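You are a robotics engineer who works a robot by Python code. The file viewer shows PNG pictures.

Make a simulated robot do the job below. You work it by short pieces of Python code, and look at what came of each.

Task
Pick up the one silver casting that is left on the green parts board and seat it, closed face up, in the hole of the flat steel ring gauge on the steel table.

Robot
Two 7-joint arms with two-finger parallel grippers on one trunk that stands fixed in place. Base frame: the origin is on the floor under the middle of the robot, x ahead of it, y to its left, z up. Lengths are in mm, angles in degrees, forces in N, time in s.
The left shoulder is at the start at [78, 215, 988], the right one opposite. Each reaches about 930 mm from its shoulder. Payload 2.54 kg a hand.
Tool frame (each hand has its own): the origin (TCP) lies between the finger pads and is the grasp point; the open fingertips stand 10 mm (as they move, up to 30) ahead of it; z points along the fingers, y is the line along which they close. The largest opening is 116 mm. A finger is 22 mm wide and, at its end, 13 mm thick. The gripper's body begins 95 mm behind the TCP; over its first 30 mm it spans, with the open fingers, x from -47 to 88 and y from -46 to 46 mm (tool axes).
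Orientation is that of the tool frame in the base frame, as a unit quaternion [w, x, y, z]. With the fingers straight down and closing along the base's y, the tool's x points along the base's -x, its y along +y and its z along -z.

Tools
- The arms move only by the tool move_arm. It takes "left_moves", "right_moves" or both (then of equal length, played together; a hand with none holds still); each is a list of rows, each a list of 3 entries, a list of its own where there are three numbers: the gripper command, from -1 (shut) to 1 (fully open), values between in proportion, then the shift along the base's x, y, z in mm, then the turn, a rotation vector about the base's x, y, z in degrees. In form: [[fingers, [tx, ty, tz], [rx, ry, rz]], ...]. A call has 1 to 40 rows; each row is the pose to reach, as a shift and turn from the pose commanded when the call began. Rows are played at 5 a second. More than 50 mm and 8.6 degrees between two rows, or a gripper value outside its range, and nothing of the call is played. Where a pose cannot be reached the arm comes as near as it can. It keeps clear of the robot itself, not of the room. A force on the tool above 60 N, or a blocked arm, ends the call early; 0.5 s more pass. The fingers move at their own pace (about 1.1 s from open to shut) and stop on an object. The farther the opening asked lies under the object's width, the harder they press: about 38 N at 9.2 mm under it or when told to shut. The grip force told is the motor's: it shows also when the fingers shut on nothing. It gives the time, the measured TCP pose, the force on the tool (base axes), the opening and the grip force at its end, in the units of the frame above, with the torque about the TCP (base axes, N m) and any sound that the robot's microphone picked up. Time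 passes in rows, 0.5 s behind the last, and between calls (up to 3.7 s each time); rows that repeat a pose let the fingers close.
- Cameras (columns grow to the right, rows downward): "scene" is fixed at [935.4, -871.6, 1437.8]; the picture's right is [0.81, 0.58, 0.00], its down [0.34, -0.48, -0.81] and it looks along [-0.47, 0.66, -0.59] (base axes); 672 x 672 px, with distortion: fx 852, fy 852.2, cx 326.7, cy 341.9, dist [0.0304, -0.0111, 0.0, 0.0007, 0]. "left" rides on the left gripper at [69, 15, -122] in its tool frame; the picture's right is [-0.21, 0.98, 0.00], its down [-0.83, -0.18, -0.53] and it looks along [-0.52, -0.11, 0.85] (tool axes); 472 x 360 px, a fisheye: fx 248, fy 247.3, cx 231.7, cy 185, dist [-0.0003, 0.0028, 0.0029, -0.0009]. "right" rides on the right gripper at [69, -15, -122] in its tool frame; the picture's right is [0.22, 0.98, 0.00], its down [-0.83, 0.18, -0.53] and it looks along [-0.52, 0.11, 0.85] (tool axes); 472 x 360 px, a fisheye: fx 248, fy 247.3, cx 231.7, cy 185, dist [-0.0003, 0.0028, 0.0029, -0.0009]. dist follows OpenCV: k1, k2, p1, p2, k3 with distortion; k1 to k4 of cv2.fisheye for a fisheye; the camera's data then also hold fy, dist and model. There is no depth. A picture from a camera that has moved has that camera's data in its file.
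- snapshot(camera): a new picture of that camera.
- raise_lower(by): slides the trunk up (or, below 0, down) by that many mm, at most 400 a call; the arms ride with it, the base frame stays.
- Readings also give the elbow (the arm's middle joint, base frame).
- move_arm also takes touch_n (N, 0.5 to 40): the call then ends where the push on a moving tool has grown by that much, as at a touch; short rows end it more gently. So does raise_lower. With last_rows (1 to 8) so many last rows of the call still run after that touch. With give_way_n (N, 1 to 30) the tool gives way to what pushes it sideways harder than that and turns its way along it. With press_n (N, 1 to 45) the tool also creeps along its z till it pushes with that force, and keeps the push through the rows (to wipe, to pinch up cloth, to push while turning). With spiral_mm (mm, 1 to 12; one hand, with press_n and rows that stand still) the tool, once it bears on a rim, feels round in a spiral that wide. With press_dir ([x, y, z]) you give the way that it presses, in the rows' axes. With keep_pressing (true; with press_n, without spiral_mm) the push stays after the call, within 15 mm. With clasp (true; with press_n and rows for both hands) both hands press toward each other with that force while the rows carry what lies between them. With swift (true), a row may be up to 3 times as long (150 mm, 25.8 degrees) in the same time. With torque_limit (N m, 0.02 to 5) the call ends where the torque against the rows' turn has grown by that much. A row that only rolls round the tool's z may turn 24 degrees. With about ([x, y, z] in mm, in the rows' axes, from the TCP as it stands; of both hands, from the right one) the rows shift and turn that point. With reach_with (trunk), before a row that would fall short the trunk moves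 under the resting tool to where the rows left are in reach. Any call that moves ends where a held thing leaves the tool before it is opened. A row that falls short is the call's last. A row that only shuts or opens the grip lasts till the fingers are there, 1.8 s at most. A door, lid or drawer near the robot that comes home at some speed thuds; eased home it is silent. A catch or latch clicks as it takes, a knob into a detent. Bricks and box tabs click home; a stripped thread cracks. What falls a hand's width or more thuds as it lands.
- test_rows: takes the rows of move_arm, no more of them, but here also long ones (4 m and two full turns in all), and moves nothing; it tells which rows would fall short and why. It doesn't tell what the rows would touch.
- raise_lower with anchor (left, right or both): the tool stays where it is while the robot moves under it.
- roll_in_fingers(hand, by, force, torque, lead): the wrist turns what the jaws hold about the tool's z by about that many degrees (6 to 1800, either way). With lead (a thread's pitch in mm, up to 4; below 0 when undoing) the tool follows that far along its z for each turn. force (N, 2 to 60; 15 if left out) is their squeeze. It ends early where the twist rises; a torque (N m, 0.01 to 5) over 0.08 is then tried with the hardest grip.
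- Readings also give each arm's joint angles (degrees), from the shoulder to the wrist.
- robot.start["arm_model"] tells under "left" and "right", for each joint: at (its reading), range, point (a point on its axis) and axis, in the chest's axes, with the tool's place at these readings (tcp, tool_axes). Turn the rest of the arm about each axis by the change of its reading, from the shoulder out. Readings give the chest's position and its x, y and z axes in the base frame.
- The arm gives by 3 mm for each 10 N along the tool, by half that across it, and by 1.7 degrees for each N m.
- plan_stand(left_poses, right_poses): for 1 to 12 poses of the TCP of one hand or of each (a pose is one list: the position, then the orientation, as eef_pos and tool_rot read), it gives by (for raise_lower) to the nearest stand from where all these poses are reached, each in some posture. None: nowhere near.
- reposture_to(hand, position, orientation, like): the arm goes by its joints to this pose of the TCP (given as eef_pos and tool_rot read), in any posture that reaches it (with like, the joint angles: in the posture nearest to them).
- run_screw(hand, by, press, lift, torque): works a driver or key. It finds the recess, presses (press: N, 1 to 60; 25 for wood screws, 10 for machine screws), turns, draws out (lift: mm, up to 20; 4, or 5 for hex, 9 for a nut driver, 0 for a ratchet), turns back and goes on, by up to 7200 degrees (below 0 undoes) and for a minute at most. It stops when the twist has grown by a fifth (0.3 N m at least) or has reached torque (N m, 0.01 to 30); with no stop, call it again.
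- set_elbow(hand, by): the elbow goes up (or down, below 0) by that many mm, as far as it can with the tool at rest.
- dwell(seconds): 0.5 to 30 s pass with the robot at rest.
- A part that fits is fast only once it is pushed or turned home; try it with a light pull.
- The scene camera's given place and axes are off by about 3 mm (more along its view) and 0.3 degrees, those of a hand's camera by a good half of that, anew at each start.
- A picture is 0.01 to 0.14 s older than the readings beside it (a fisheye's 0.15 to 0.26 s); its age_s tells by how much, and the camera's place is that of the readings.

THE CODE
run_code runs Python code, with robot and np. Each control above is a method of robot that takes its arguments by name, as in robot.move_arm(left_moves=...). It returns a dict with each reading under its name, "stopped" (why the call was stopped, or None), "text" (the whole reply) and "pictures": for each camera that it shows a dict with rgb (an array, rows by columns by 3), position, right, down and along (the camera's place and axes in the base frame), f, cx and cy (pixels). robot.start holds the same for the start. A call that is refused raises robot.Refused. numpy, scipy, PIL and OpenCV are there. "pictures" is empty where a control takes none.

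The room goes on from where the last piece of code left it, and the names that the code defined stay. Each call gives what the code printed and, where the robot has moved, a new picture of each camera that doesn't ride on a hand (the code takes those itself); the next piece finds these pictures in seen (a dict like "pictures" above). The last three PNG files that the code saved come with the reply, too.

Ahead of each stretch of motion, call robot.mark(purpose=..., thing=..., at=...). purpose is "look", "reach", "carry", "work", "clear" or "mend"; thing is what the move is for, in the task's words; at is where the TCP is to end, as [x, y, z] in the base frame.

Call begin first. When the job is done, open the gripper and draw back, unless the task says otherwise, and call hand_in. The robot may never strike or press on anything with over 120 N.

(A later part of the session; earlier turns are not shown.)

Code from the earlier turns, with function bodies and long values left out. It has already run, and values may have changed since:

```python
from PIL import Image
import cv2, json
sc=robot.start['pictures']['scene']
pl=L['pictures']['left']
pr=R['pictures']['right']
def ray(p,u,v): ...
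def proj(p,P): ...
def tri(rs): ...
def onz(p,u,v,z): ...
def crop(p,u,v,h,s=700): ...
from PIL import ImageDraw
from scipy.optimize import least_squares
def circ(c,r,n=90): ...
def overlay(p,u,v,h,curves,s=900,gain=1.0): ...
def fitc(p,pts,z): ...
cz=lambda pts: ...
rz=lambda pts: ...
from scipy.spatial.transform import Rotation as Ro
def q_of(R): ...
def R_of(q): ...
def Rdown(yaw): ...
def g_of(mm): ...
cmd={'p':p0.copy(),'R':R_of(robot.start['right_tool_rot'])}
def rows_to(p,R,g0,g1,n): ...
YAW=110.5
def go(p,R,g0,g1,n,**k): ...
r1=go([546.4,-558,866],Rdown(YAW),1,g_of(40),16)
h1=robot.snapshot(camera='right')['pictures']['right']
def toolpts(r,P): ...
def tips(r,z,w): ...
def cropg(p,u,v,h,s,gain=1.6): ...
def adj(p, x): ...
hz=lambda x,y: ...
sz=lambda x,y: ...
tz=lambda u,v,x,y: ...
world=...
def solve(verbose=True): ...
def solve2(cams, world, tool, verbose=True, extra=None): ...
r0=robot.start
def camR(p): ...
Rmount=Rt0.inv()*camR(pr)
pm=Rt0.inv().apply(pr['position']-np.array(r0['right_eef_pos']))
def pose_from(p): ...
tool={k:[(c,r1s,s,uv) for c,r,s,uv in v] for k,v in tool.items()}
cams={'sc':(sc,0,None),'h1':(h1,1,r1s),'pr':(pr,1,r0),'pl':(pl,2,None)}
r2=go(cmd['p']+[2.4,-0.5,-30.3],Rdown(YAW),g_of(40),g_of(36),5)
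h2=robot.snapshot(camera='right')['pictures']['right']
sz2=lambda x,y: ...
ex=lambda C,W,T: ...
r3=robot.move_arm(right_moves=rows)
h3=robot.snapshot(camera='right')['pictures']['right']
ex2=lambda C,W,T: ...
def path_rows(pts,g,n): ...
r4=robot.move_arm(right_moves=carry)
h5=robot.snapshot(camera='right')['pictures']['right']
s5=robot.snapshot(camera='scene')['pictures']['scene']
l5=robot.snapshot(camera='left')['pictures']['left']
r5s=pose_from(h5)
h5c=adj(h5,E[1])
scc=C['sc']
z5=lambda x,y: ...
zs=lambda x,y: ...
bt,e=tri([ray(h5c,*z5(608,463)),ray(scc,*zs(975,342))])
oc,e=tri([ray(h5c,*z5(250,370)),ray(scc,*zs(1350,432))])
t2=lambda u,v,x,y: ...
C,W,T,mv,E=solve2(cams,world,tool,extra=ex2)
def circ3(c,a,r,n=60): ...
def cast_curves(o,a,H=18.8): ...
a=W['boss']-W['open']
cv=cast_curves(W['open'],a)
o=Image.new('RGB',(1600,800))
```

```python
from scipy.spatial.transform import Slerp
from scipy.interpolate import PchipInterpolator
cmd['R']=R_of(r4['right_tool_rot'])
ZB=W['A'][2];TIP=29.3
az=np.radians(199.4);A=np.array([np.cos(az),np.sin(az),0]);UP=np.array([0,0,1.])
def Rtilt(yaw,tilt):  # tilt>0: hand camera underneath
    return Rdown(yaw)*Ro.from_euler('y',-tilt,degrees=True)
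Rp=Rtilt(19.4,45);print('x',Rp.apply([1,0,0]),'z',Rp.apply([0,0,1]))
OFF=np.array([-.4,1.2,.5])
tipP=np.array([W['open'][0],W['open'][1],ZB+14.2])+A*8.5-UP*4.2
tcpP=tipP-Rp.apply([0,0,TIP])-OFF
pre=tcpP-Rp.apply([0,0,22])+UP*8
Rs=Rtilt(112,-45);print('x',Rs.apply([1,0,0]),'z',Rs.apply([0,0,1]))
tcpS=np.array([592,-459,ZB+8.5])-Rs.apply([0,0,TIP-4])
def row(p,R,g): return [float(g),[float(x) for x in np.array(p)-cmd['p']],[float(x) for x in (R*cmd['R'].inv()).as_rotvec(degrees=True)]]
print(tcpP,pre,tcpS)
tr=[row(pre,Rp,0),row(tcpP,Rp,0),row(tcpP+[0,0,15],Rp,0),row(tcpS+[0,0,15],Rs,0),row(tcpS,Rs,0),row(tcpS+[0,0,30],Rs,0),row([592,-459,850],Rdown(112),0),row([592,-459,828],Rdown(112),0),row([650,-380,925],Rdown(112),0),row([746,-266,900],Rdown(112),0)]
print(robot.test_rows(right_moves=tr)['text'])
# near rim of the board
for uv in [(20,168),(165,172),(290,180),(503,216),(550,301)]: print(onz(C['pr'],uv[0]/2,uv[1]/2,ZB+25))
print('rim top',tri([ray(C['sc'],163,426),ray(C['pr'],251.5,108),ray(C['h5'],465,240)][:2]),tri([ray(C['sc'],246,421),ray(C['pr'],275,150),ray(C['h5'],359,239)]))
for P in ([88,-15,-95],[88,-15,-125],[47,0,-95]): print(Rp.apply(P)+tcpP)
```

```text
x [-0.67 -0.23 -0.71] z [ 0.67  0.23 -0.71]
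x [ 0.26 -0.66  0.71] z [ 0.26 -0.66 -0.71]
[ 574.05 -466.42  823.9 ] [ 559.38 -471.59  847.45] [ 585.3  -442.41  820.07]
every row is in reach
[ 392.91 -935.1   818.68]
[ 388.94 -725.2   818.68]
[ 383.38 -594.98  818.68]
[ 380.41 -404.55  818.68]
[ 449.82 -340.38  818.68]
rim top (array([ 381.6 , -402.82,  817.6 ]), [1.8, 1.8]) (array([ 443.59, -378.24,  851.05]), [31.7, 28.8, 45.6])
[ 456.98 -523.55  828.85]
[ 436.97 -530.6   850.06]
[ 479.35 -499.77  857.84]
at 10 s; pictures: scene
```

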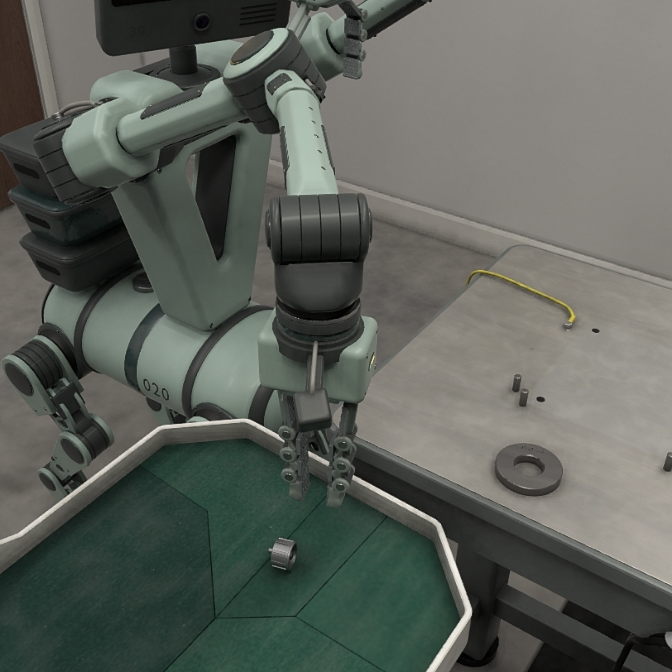

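```python
def prof(n):
    v=np.minimum(1,np.minimum((np.arange(n)+.7)/2.2,(n-np.arange(n)-.3)/2.7));return np.cumsum(v)/v.sum()
def curve(pts,R1,g0,g1,n,ts=None,gfrac=1.0):
    pts=np.array([cmd['p']]+list(pts),float)
    if ts is None:
        s=np.r_[0,np.cumsum(np.linalg.norm(np.diff(pts,axis=0),axis=1))];ts=s/s[-1]
    cs=PchipInterpolator(ts,pts);sl=Slerp([0,1],Ro.concatenate([cmd['R'],R1]))
    return [row(cs(t),sl(min(t,1)),g0+(g1-g0)*min(1,t/gfrac)) for t in prof(n)]
def play(rows,**k):
    r=robot.move_arm(right_moves=rows,**k);print('\n'.join(l for l in r['text'].split('\n') if not l.startswith('left')))
    if r['stopped']: cmd['p']=np.array(r['right_eef_pos']);cmd['R']=R_of(r['right_tool_rot'])
    else: cmd['p']=cmd['p']+rows[-1][1];cmd['R']=Ro.from_rotvec(rows[-1][2],degrees=True)*cmd['R']
    return r
def look():
    h=robot.snapshot(camera='right')['pictures']['right'];s=robot.snapshot(camera='scene')['pictures']['scene'];return h,s,pose_from(h)
def lowest(rows):
    pts=np.array([[x,y,TIP] for x in (11,-11) for y in (-30,30)]+[[88,-30,-95],[88,0,-95],[-47,-46,-95],[-47,46,-95]])
    for r in rows:
        Rr=Ro.from_rotvec(r[2],degrees=True)*cmd['R'];P=Rr.apply(pts)+cmd['p']+r[1]
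        print(P[:4].mean(0),'tip low %.1f body low %.1f'%(P[:4,2].min()-ZB,P[4:,2].min()-ZB))
print('table corner',onz(C['sc'],330,425,850),onz(C['sc'],672,600,850))
rows=curve([pre+[22,10,42],pre],Rp,g_of(20),g_of(42),15,ts=[0,.6,1],gfrac=.6)
lowest(rows);t=robot.test_rows(right_moves=rows)['text'];print(t)
if t.startswith('every'):
    robot.mark(purpose='mend',thing='silver casting lying on its side',at=[float(x) for x in tcpP])
    r6=play(rows);h6,s6,r6s=look();print(cmd['p'],r6s['right_eef_pos'])
    Image.fromarray(h6['rgb']).resize((1416,1080),Image.BICUBIC).save('r.png');cropg(s6,270,530,50,1200).save('s.png')
```

```text
table corner [ 550.98 -323.09  850.  ] [ 907.42 -335.59  850.  ]
[ 621.46 -443.96  892.55] tip low 98.4 body low 222.4
[ 617.64 -444.57  890.69] tip low 95.1 body low 216.8
[ 613.01 -445.43  887.77] tip low 90.4 body low 208.2
[ 608.73 -446.38  884.34] tip low 85.4 body low 198.2
[ 604.77 -447.45  880.48] tip low 80.1 body low 187.1
[ 601.1  -448.67  876.27] tip low 74.7 body low 175.0
[ 597.69 -450.06  871.79] tip low 69.3 body low 162.1
[ 594.51 -451.62  867.11] tip low 64.0 body low 148.7
[ 591.53 -453.38  862.24] tip low 58.7 body low 134.9
[ 588.73 -455.33  856.52] tip low 52.9 body low 120.3
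[ 586.07 -457.47  849.84] tip low 46.4 body low 104.9
[ 583.53 -459.8   842.37] tip low 39.3 body low 89.0
[ 581.07 -462.32  834.29] tip low 32.0 body low 72.9
[ 579.54 -463.99  828.97] tip low 27.2 body low 62.8
[ 578.92 -464.7   826.74] tip low 25.3 body low 58.7
every row is in reach
clock: 13.3
right_eef_pos: [559.9, -473.8, 847.7]
right_tool_rot: [0.376, -0.155, 0.911, 0.067]
right_contact_force: [0.1, -0.4, -0.3]
right_ft_torque: [-0.02, -0.01, -0.03]
right_opening: 41.8
right_gripper_force: 0.0
right_joint angles: [127.2, 1.4, 119.7, 104.5, 99.5, 76.3, 56.9]
right_elbow: [362.4, -242.7, 1191.2]
right joints allow a turn about the tool's z of: [110.0, -250.0]
trunk travel left (down, up): [-223.0, 66.0]
chest position: [46.6, -0.8, 987.2]
chest axes: [[1.0, 0.0, -0.0001], [0.0, 1.0, 0.0], [0.0001, 0.0, 1.0]]
[ 559.38 -471.59  847.45] [ 561.4  -475.32  848.45]
at 13 s; pictures: scene, r.png, s.png
```

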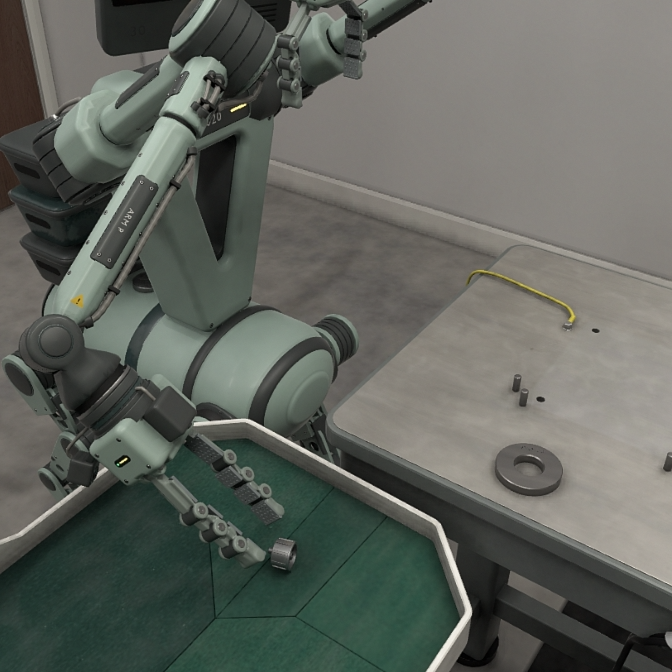

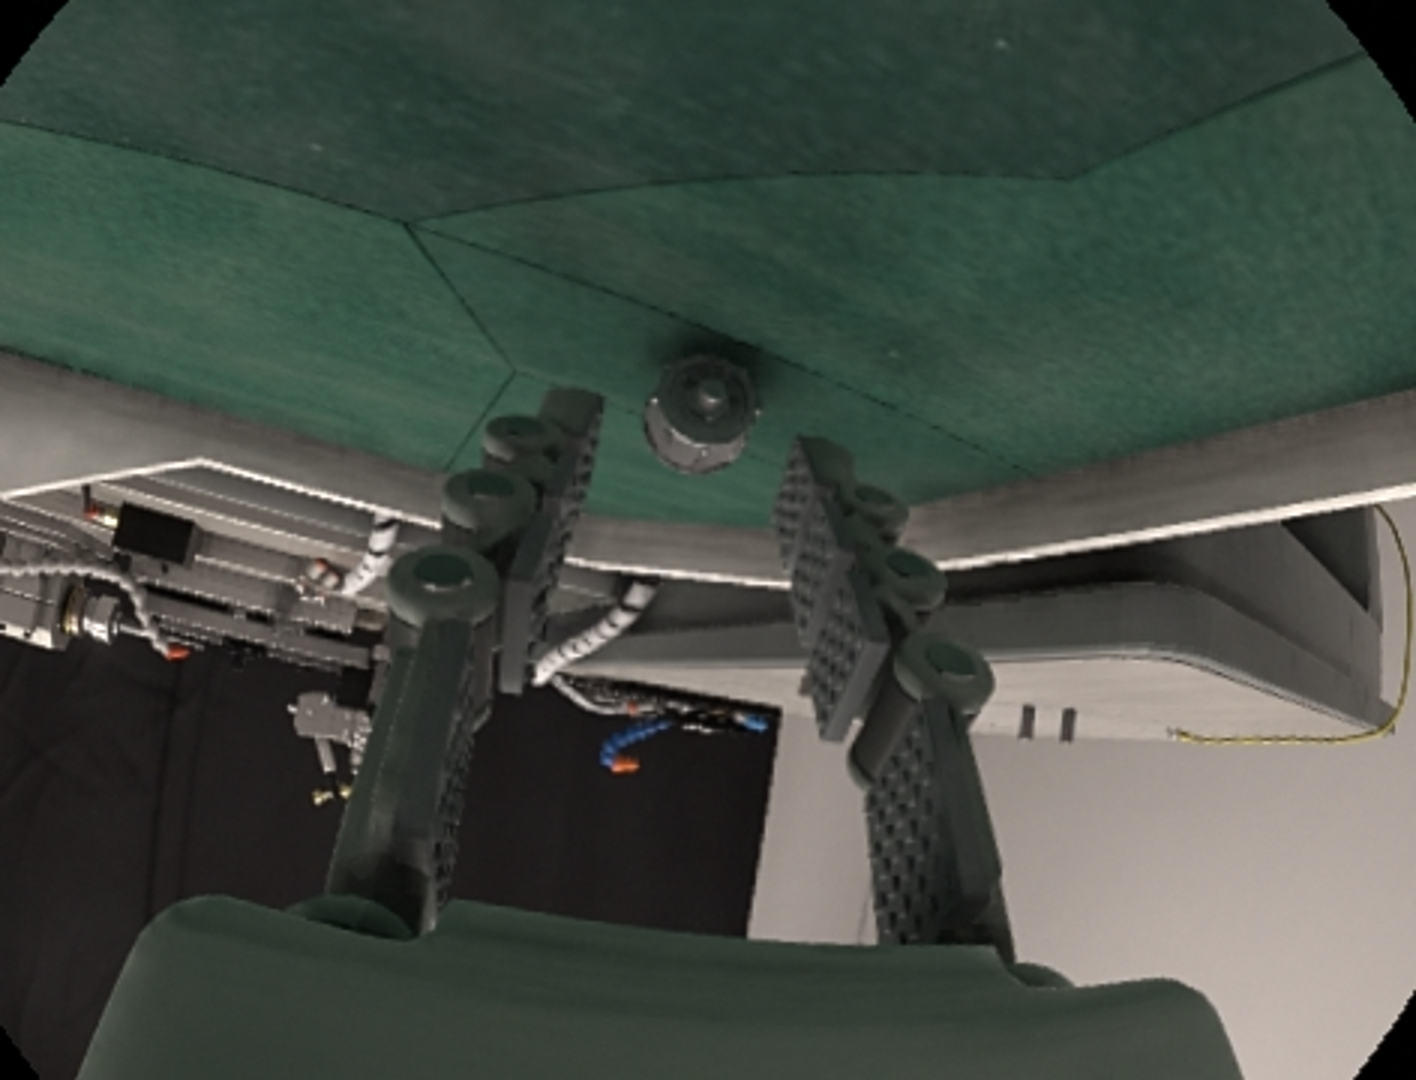

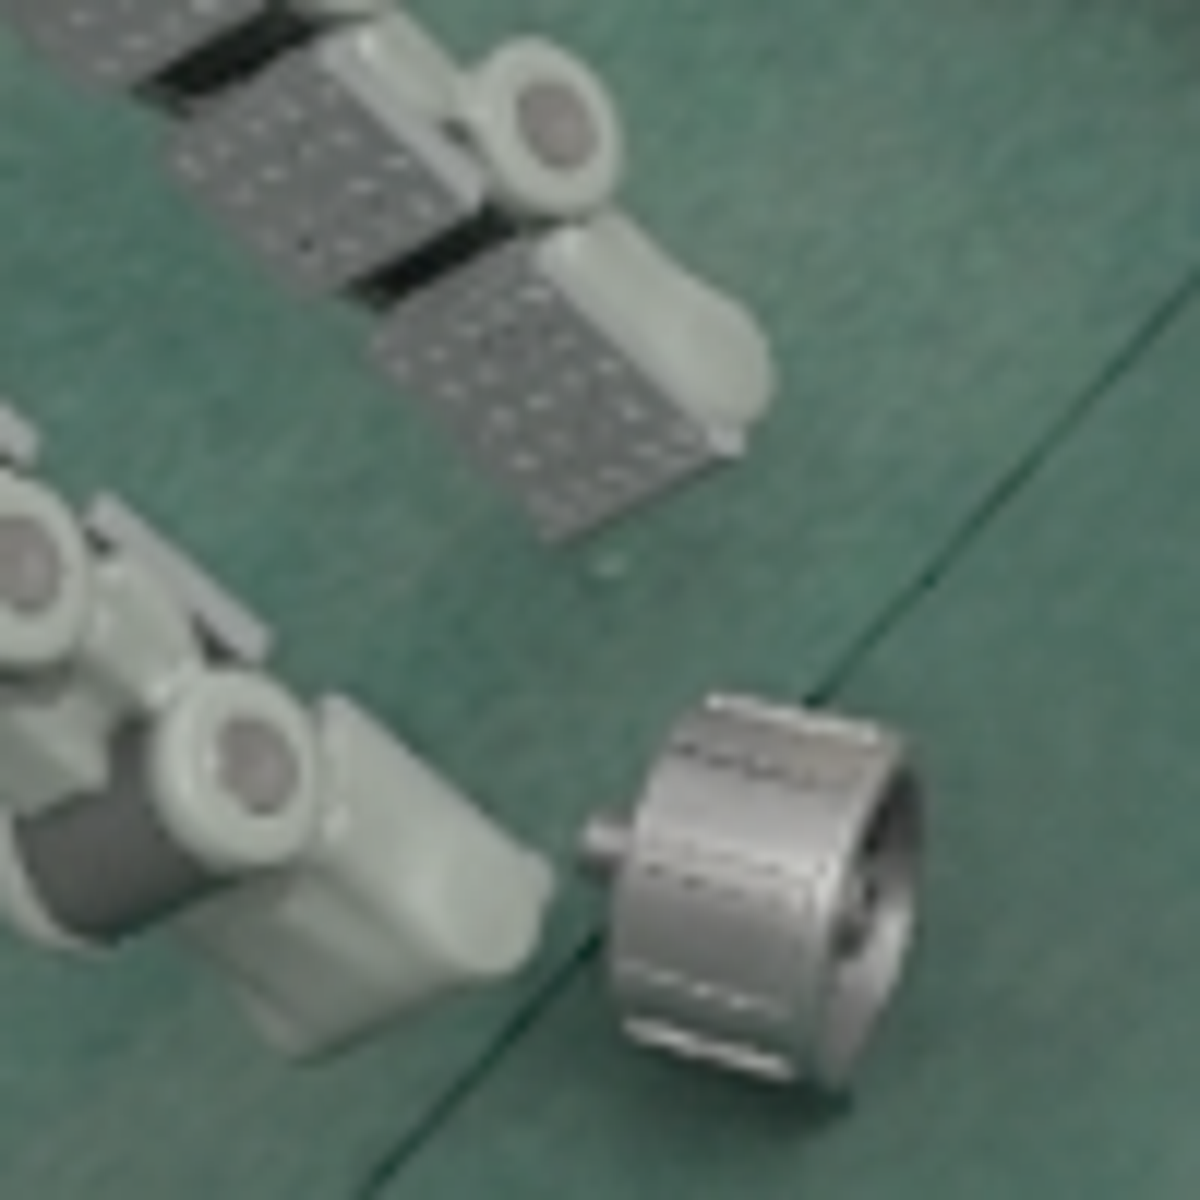

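```python
def marks(items,h=10,s=400,gain=1.8,name='z.png'):
    n=len(items);o=Image.new('RGB',(s*min(n,4),s*((n+3)//4)))
    for j,it in enumerate(items):
        im=cropg(*it,h,s,gain);d=ImageDraw.Draw(im);m=s//2;d.line([m-4,m,m+4,m],fill='red');d.line([m,m-4,m,m+4],fill='red');o.paste(im,(s*(j%4),s*(j//4)))
    o.save(name)
marks([(h6,136,74),(h6,171,124),(h6,357,60),(s6,200,513),(s6,245,473),(s6,230,457),(s6,208,538),(s6,187,514)])
cropg(h6,232,180,110,1320,2.0).save('r.png');cropg(h6,234,137,30,960,2.0).save('s.png')
```

```text
at 13 s; pictures: z.png, r.png, s.png
```

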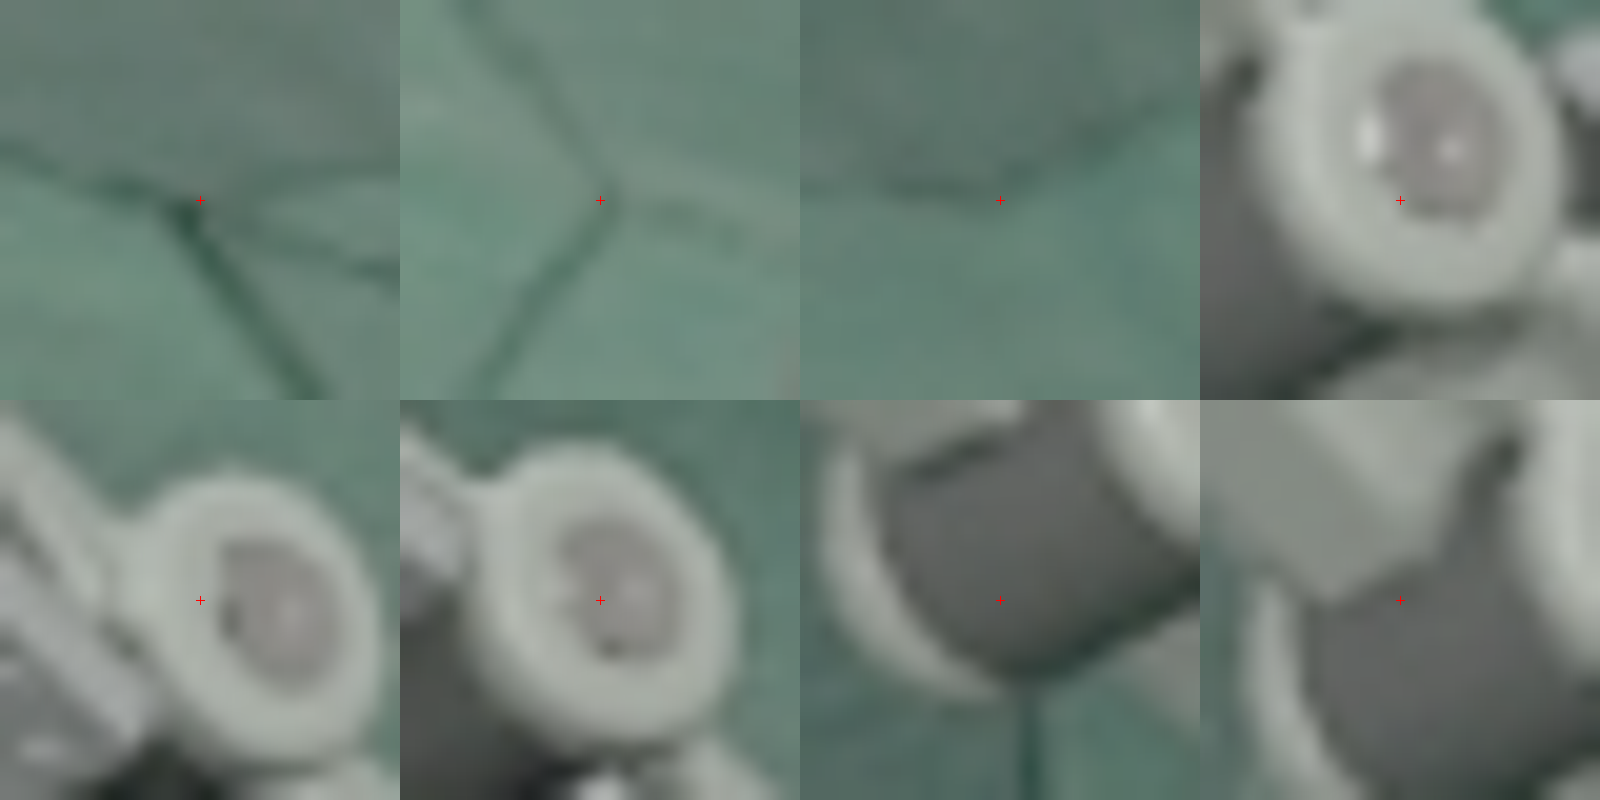

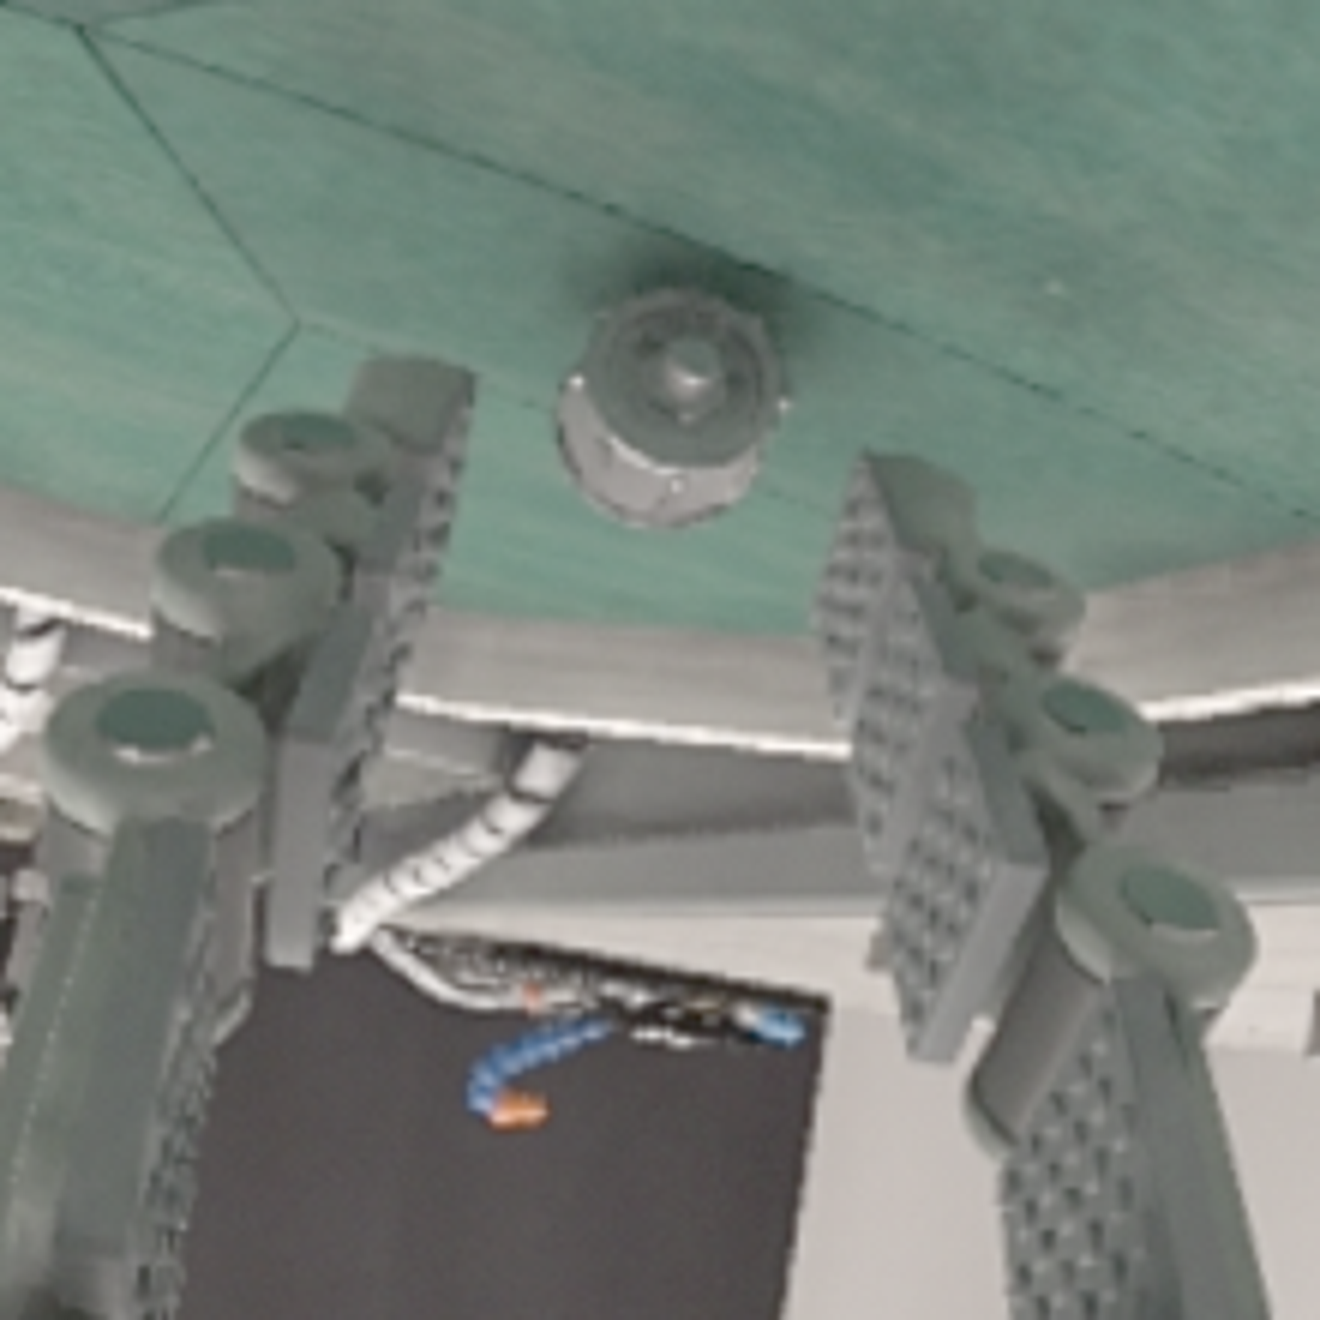

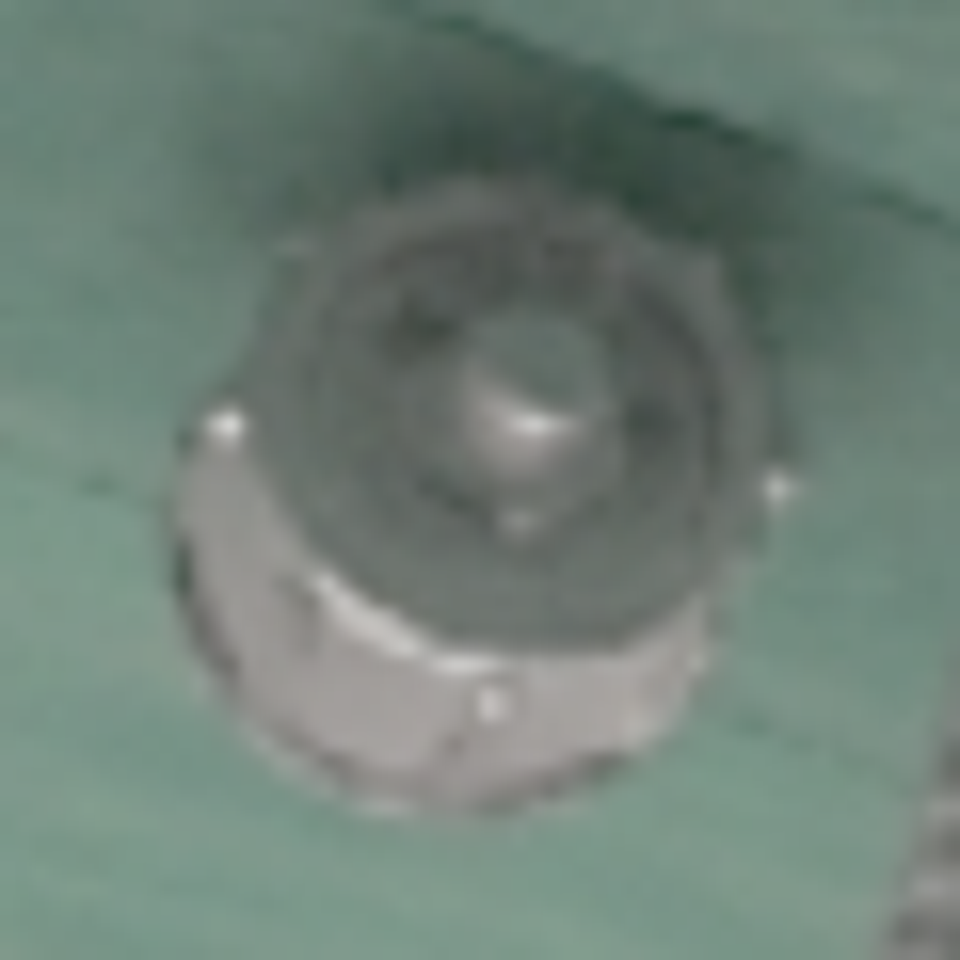

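```python
def fproj(cam,P):
    pos,Rm,p=cam;c=(np.atleast_2d(P)-pos)@Rm;x=c[:,0]/c[:,2];y=c[:,1]/c[:,2];k=p['dist'];r2=x*x+y*y
    if p['model']=='fisheye':
        r=np.sqrt(r2);t=np.arctan(r);s=t*(1+k[0]*t**2+k[1]*t**4+k[2]*t**6+k[3]*t**8)/np.maximum(r,1e-9);x,y=x*s,y*s
    else:
        s=1+k[0]*r2+k[1]*r2**2+k[4]*r2**3;x,y=x*s+2*k[2]*x*y+k[3]*(r2+2*x*x),y*s+k[2]*(r2+2*y*y)+2*k[3]*x*y
    return np.c_[x*p['f']+p['cx'],y*p['fy']+p['cy']]
dzo=lambda w:0.75-0.00042*w*w   # fingertips' advance with the opening, 0 near 42 mm
ST={'0':(pr,r0,116),'1':(h1,r1,40.4),'2':(h2,r2,36.5),'3':(h3,r3,26.9),'5':(h5,r4,20.2),'6':(h6,r6,41.8)}
WO={}
ren={'pr':'0','h1':'1','h2':'2','h3':'3','h5':'5','sc':'sc','pl':'pl'}
for k,v in world.items(): WO[k]=[(ren[c],np.array(uv)) for c,uv in v]
TO=[]  # feature, view, stand, sx, sy, uv
for k,v in tool.items():
    st={'b':'2','c':'3'}.get(k[-1],'1') if k not in('cp','cm') else '1';nm=k[:3] if k[0]=='r' else 'cp';sx=-1 if k=='cm' else 1
    for c,r,s,uv in v: TO.append((nm,'sc' if c=='sc' else st,st,sx,s,np.array(uv)))
s6z=lambda x,y:(220+x/12-.5,480+y/12-.5)
WO['A'].append(('6',t2(136,74,180,212)));WO['B'].append(('6',t2(171,124,615,203)));WO['C'].append(('6',t2(357,60,990,195)))
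WO['boss'].append(('6',(204+535/16-.5,107+362/16-.5)))
TO+=[('rv1','sc','6',-1,1,s6z(556,123)),('rv1','sc','6',-1,-1,s6z(258,764)),('rv2','sc','6',-1,-1,s6z(20,570)),('rv3','sc','6',-1,-1,t2(200,513,1440,141)),
 ('rv2','sc','6',-1,1,t2(245,473,280,615)),('rv3','sc','6',-1,1,t2(230,457,622,590)),('cp','sc','6',-1,1,s6z(732,456)),('cp','sc','6',1,1,s6z(552,545)),
 ('cp','6','6',1,-1,hz(476,373)),('cp','6','6',1,1,hz(866,452)),('cp','6','6',-1,1,hz(812,610)),('rv3','6','6',1,-1,hz(153,722)),('rv3','6','6',1,1,hz(1168,900))]
TN=['rv1','rv2','rv3','cp']
def solve3(verbose=True,extra=None):
    sn=list(ST);wn=list(WO);n0=18+6*len(sn);n1=n0+3*len(wn)
    pics={'sc':sc,'pl':pl,**{k:v[0] for k,v in ST.items()}}
    X0=[tri([ray(pics[c],*uv) for c,uv in WO[k]])[0] for k in wn]
    x0=np.r_[np.zeros(n0),np.ravel(X0),[11.4,12.5,3.5,11.2,13.2,-20.4,11.6,13.6,-44.5,10.6,0,28.8]]
    sig=np.r_[2,2,3.5,.2,.2,.2,[1.1,1.1,1.8,.18,.18,.18]*2,[1.2,1.2,.8,.25,.25,.25]*len(sn)]
    base={}
    for k,(h,r,w) in ST.items():
        q=pose_from(h);base[k]=((np.array(r['right_eef_pos'])+q['right_eef_pos'])/2,Ro.concatenate([R_of(r['right_tool_rot']),R_of(q['right_tool_rot'])]).mean().as_matrix())
    Rsc=camR(sc).as_matrix();Rpl=camR(pl).as_matrix();Rmm=Rmount.as_matrix()
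    rot=lambda v:cv2.Rodrigues(np.radians(v))[0]
    def f(x):
        Cm={'sc':(sc['position']+Rsc@x[:3],Rsc@rot(x[3:6]),sc),'pl':(pl['position']+Rpl@x[12:15],Rpl@rot(x[15:18]),pl)};PS={}
        mp=pm+Rmm@x[6:9];mR=Rmm@rot(x[9:12])
        for i,k in enumerate(sn):
            e=x[18+6*i:24+6*i];p=base[k][0]+e[:3];Rt=rot(e[3:])@base[k][1];PS[k]=(p,Rt);Cm[k]=(p+Rt@mp,Rt@mR,ST[k][0])
        W=dict(zip(wn,x[n0:n1].reshape(-1,3)));T=dict(zip(TN,x[n1:].reshape(-1,3)))
        res=[x[:n0]/sig];lab=['p%d'%i for i in range(n0)]
        for k in wn:
            for c,uv in WO[k]: res.append((fproj(Cm[c],W[k])[0]-uv)/(.35 if c not in('0','pl') else .6));lab+=[k+'/'+c]*2
        for nm,c,st,sx,sy,uv in TO:
            t=T[nm];w=ST[st][2];P=PS[st][0]+PS[st][1]@np.array([t[0]*sx,(t[1]+w/2)*sy,t[2]+dzo(w)])
            res.append((fproj(Cm[c],P)[0]-uv)/.35);lab+=[nm+'/'+c+'/'+st]*2
        res.append([(T['cp'][0]-11)/.4,T['cp'][1]/.4,(W['A'][2]-W['B'][2])/.2,(W['A'][2]-W['C'][2])/.2,(W['hole1'][2]-W['hole2'][2])/.2,(W['cast3'][2]-W['cast'][2])/.3])
        if extra: res.append(extra(Cm,W,T,PS))
        res=np.concatenate(res);f.o=(Cm,W,T,PS,lab+['c']*len(res));return res
    r=least_squares(f,x0,loss='soft_l1',x_scale='jac');f(r.x);Cm,W,T,PS,lab=f.o
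    if verbose:
        print('rms %.2f'%np.sqrt((r.fun**2).mean()),[(l,round(float(v),1)) for l,v in zip(lab,r.fun) if abs(v)>1.8]);print(r.x[:18].reshape(-1,6))
        for k in sn: print(k,'tcp',PS[k][0],'minus reading',PS[k][0]-ST[k][1]['right_eef_pos'],(Ro.from_matrix(PS[k][1])*R_of(ST[k][1]['right_tool_rot']).inv()).as_rotvec(degrees=True))
        print({k:np.round(v,1).tolist() for k,v in W.items()});print({k:np.round(v,1).tolist() for k,v in T.items()})
    return Cm,W,T,PS
def pic(cam,p):
    q=dict(p);q['position']=cam[0];q['right'],q['down'],q['along']=cam[1].T;return q
Cm,W,T,PS=solve3()
ZB=W['A'][2];a=W['boss']-W['open'];print(np.linalg.norm(a),np.degrees(np.arctan2(a[1],a[0])),np.degrees(np.arcsin(a[2]/np.linalg.norm(a))),W['open'][2]-ZB)
tp=PS['6'][0]+PS['6'][1]@[0,0,T['cp'][2]];A=a*[1,1,0];A/=np.linalg.norm(A);Lt=np.cross(UP,A)
print('tip s,l,h',(tp-W['open'])@A,(tp-W['open'])@Lt,tp[2]-ZB,'tool y',PS['6'][1][:,1],Lt)
cv=cast_curves(W['open'],a,18.0)
o=Image.new('RGB',(1600,800));o.paste(overlay(pic(Cm['6'],h6),234,137,25,cv,800,1.8),(0,0));o.paste(overlay(pic(Cm['sc'],s6),283,554,25,cv,800,1.4),(800,0));o.save('z.png')
```

```text
rms 0.75 [('p3', 1.9), ('p9', -2.0), ('p27', 2.9), ('C/1', 2.0), ('rv3/1/1', 1.9), ('cp/1/1', -2.1), ('rv1/3/3', 2.0), ('cp/6/6', -3.1), ('cp/6/6', 1.9)]
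[[ 0.33  0.41 -3.06  0.37  0.15 -0.08]
 [ 0.02  0.4   0.76 -0.37  0.14  0.03]
 [-0.05  0.48  0.05 -0.16 -0.02 -0.02]]
0 tcp [ 348.29 -448.81 1121.11] minus reading [-0.01  0.39 -0.09] [0.03 0.04 0.13]
1 tcp [ 547.42 -556.02  864.46] minus reading [-1.08  0.28  0.06] [ 0.78  0.25 -0.19]
2 tcp [ 548.88 -559.29  836.15] minus reading [ 0.18 -0.29  0.35] [0.04 0.12 0.11]
3 tcp [ 549.18 -555.26  833.85] minus reading [-1.22  1.24  0.55] [-0.1  -0.07 -0.03]
5 tcp [ 624.49 -443.31  922.52] minus reading [1.39 0.19 0.02] [-0.39  0.1  -0.15]
6 tcp [ 560.15 -474.09  847.98] minus reading [ 0.25 -0.29  0.28] [-0.08 -0.11  0.34]
{'cast': [549.4, -556.6, 812.9], 'A': [580.7, -542.9, 794.4], 'B': [637.8, -500.1, 794.5], 'C': [488.8, -451.3, 794.3], 'hole1': [711.1, -155.8, 850.4], 'hole2': [710.7, 3.8, 850.4], 'ring': [746.9, -266.6, 858.5], 'cast3': [549.6, -556.5, 812.9], 'boss': [579.6, -464.5, 809.1], 'open': [601.5, -456.5, 808.5]}
{'rv1': [11.9, 12.7, 2.4], 'rv2': [11.6, 13.4, -21.4], 'rv3': [12.1, 13.9, -45.6], 'cp': [10.6, 0.3, 28.7]}
23.31675546846427 -159.97839090352633 1.4726913914770694 14.083482091060091
tip s,l,h 24.526984639833696 2.361464859461244 33.30068030668099 tool y [-0.34  0.94  0.  ] [ 0.34 -0.94  0.  ]
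at 13 s; pictures: z.png
```

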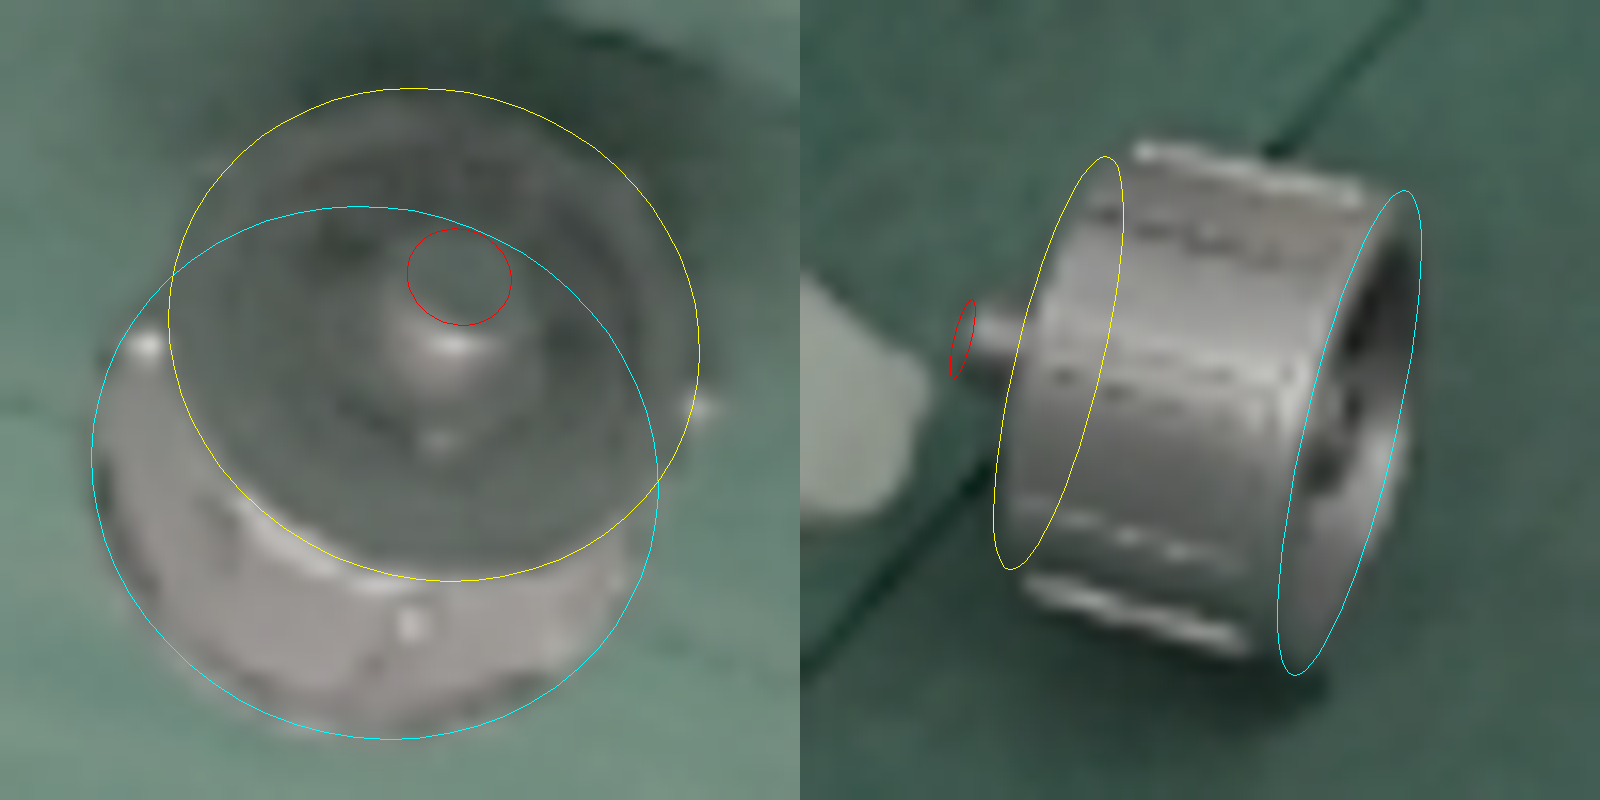

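```python
TIP=28.8;OFF=np.array([0,.2,.3])
oc=np.array([W['open'][0],W['open'][1],ZB])
tipP=oc+A*8.0+UP*9.8
Rp=Rtilt(20,45);tcpP=tipP-Rp.apply([0,0,TIP])-OFF;print(tcpP,tcpP-cmd['p'])
robot.mark(purpose='mend',thing='silver casting lying on its side',at=[float(x) for x in tcpP])
r7=play(curve([tcpP],Rp,g_of(42),g_of(38),6),touch_n=6);h7,s7,r7s=look();print(cmd['p'],r7s['right_eef_pos'])
cropg(h7,232,180,110,1320,2.0).save('r.png');cropg(s7,270,545,50,1200).save('s.png')
marks([(h7,*np.round(fproj((h7['position'],camR(h7).as_matrix(),h7),W[k])[0]).astype(int)) for k in 'ABC']);print([np.round(fproj((h7['position'],camR(h7).as_matrix(),h7),W[k])[0]) for k in 'ABC'])
```

```text
[ 574.8  -466.44  824.26] [ 15.42   5.14 -23.2 ]
clock: 15.0
right_eef_pos: [575.2, -469.4, 825.2]
right_tool_rot: [0.375, -0.16, 0.91, 0.068]
right_contact_force: [0.0, 0.3, -0.4]
right_ft_torque: [-0.03, -0.01, -0.01]
right_opening: 38.7
right_gripper_force: 0.0
right_joint angles: [125.0, 2.3, 122.7, 102.8, 101.4, 74.1, 56.0]
right_elbow: [371.8, -245.2, 1177.8]
right joints allow a turn about the tool's z of: [110.0, -250.0]
trunk travel left (down, up): [-223.0, 66.0]
chest position: [46.6, -0.8, 987.8]
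chest axes: [[1.0, 0.0, 0.0], [0.0, 1.0, 0.0], [0.0, 0.0, 1.0]]
[ 574.8  -466.44  824.26] [ 574.71 -469.09  825.93]
[array([118.,  91.]), array([165., 142.]), array([381.,  79.])]
at 15 s; pictures: scene, r.png, s.png, z.png
```

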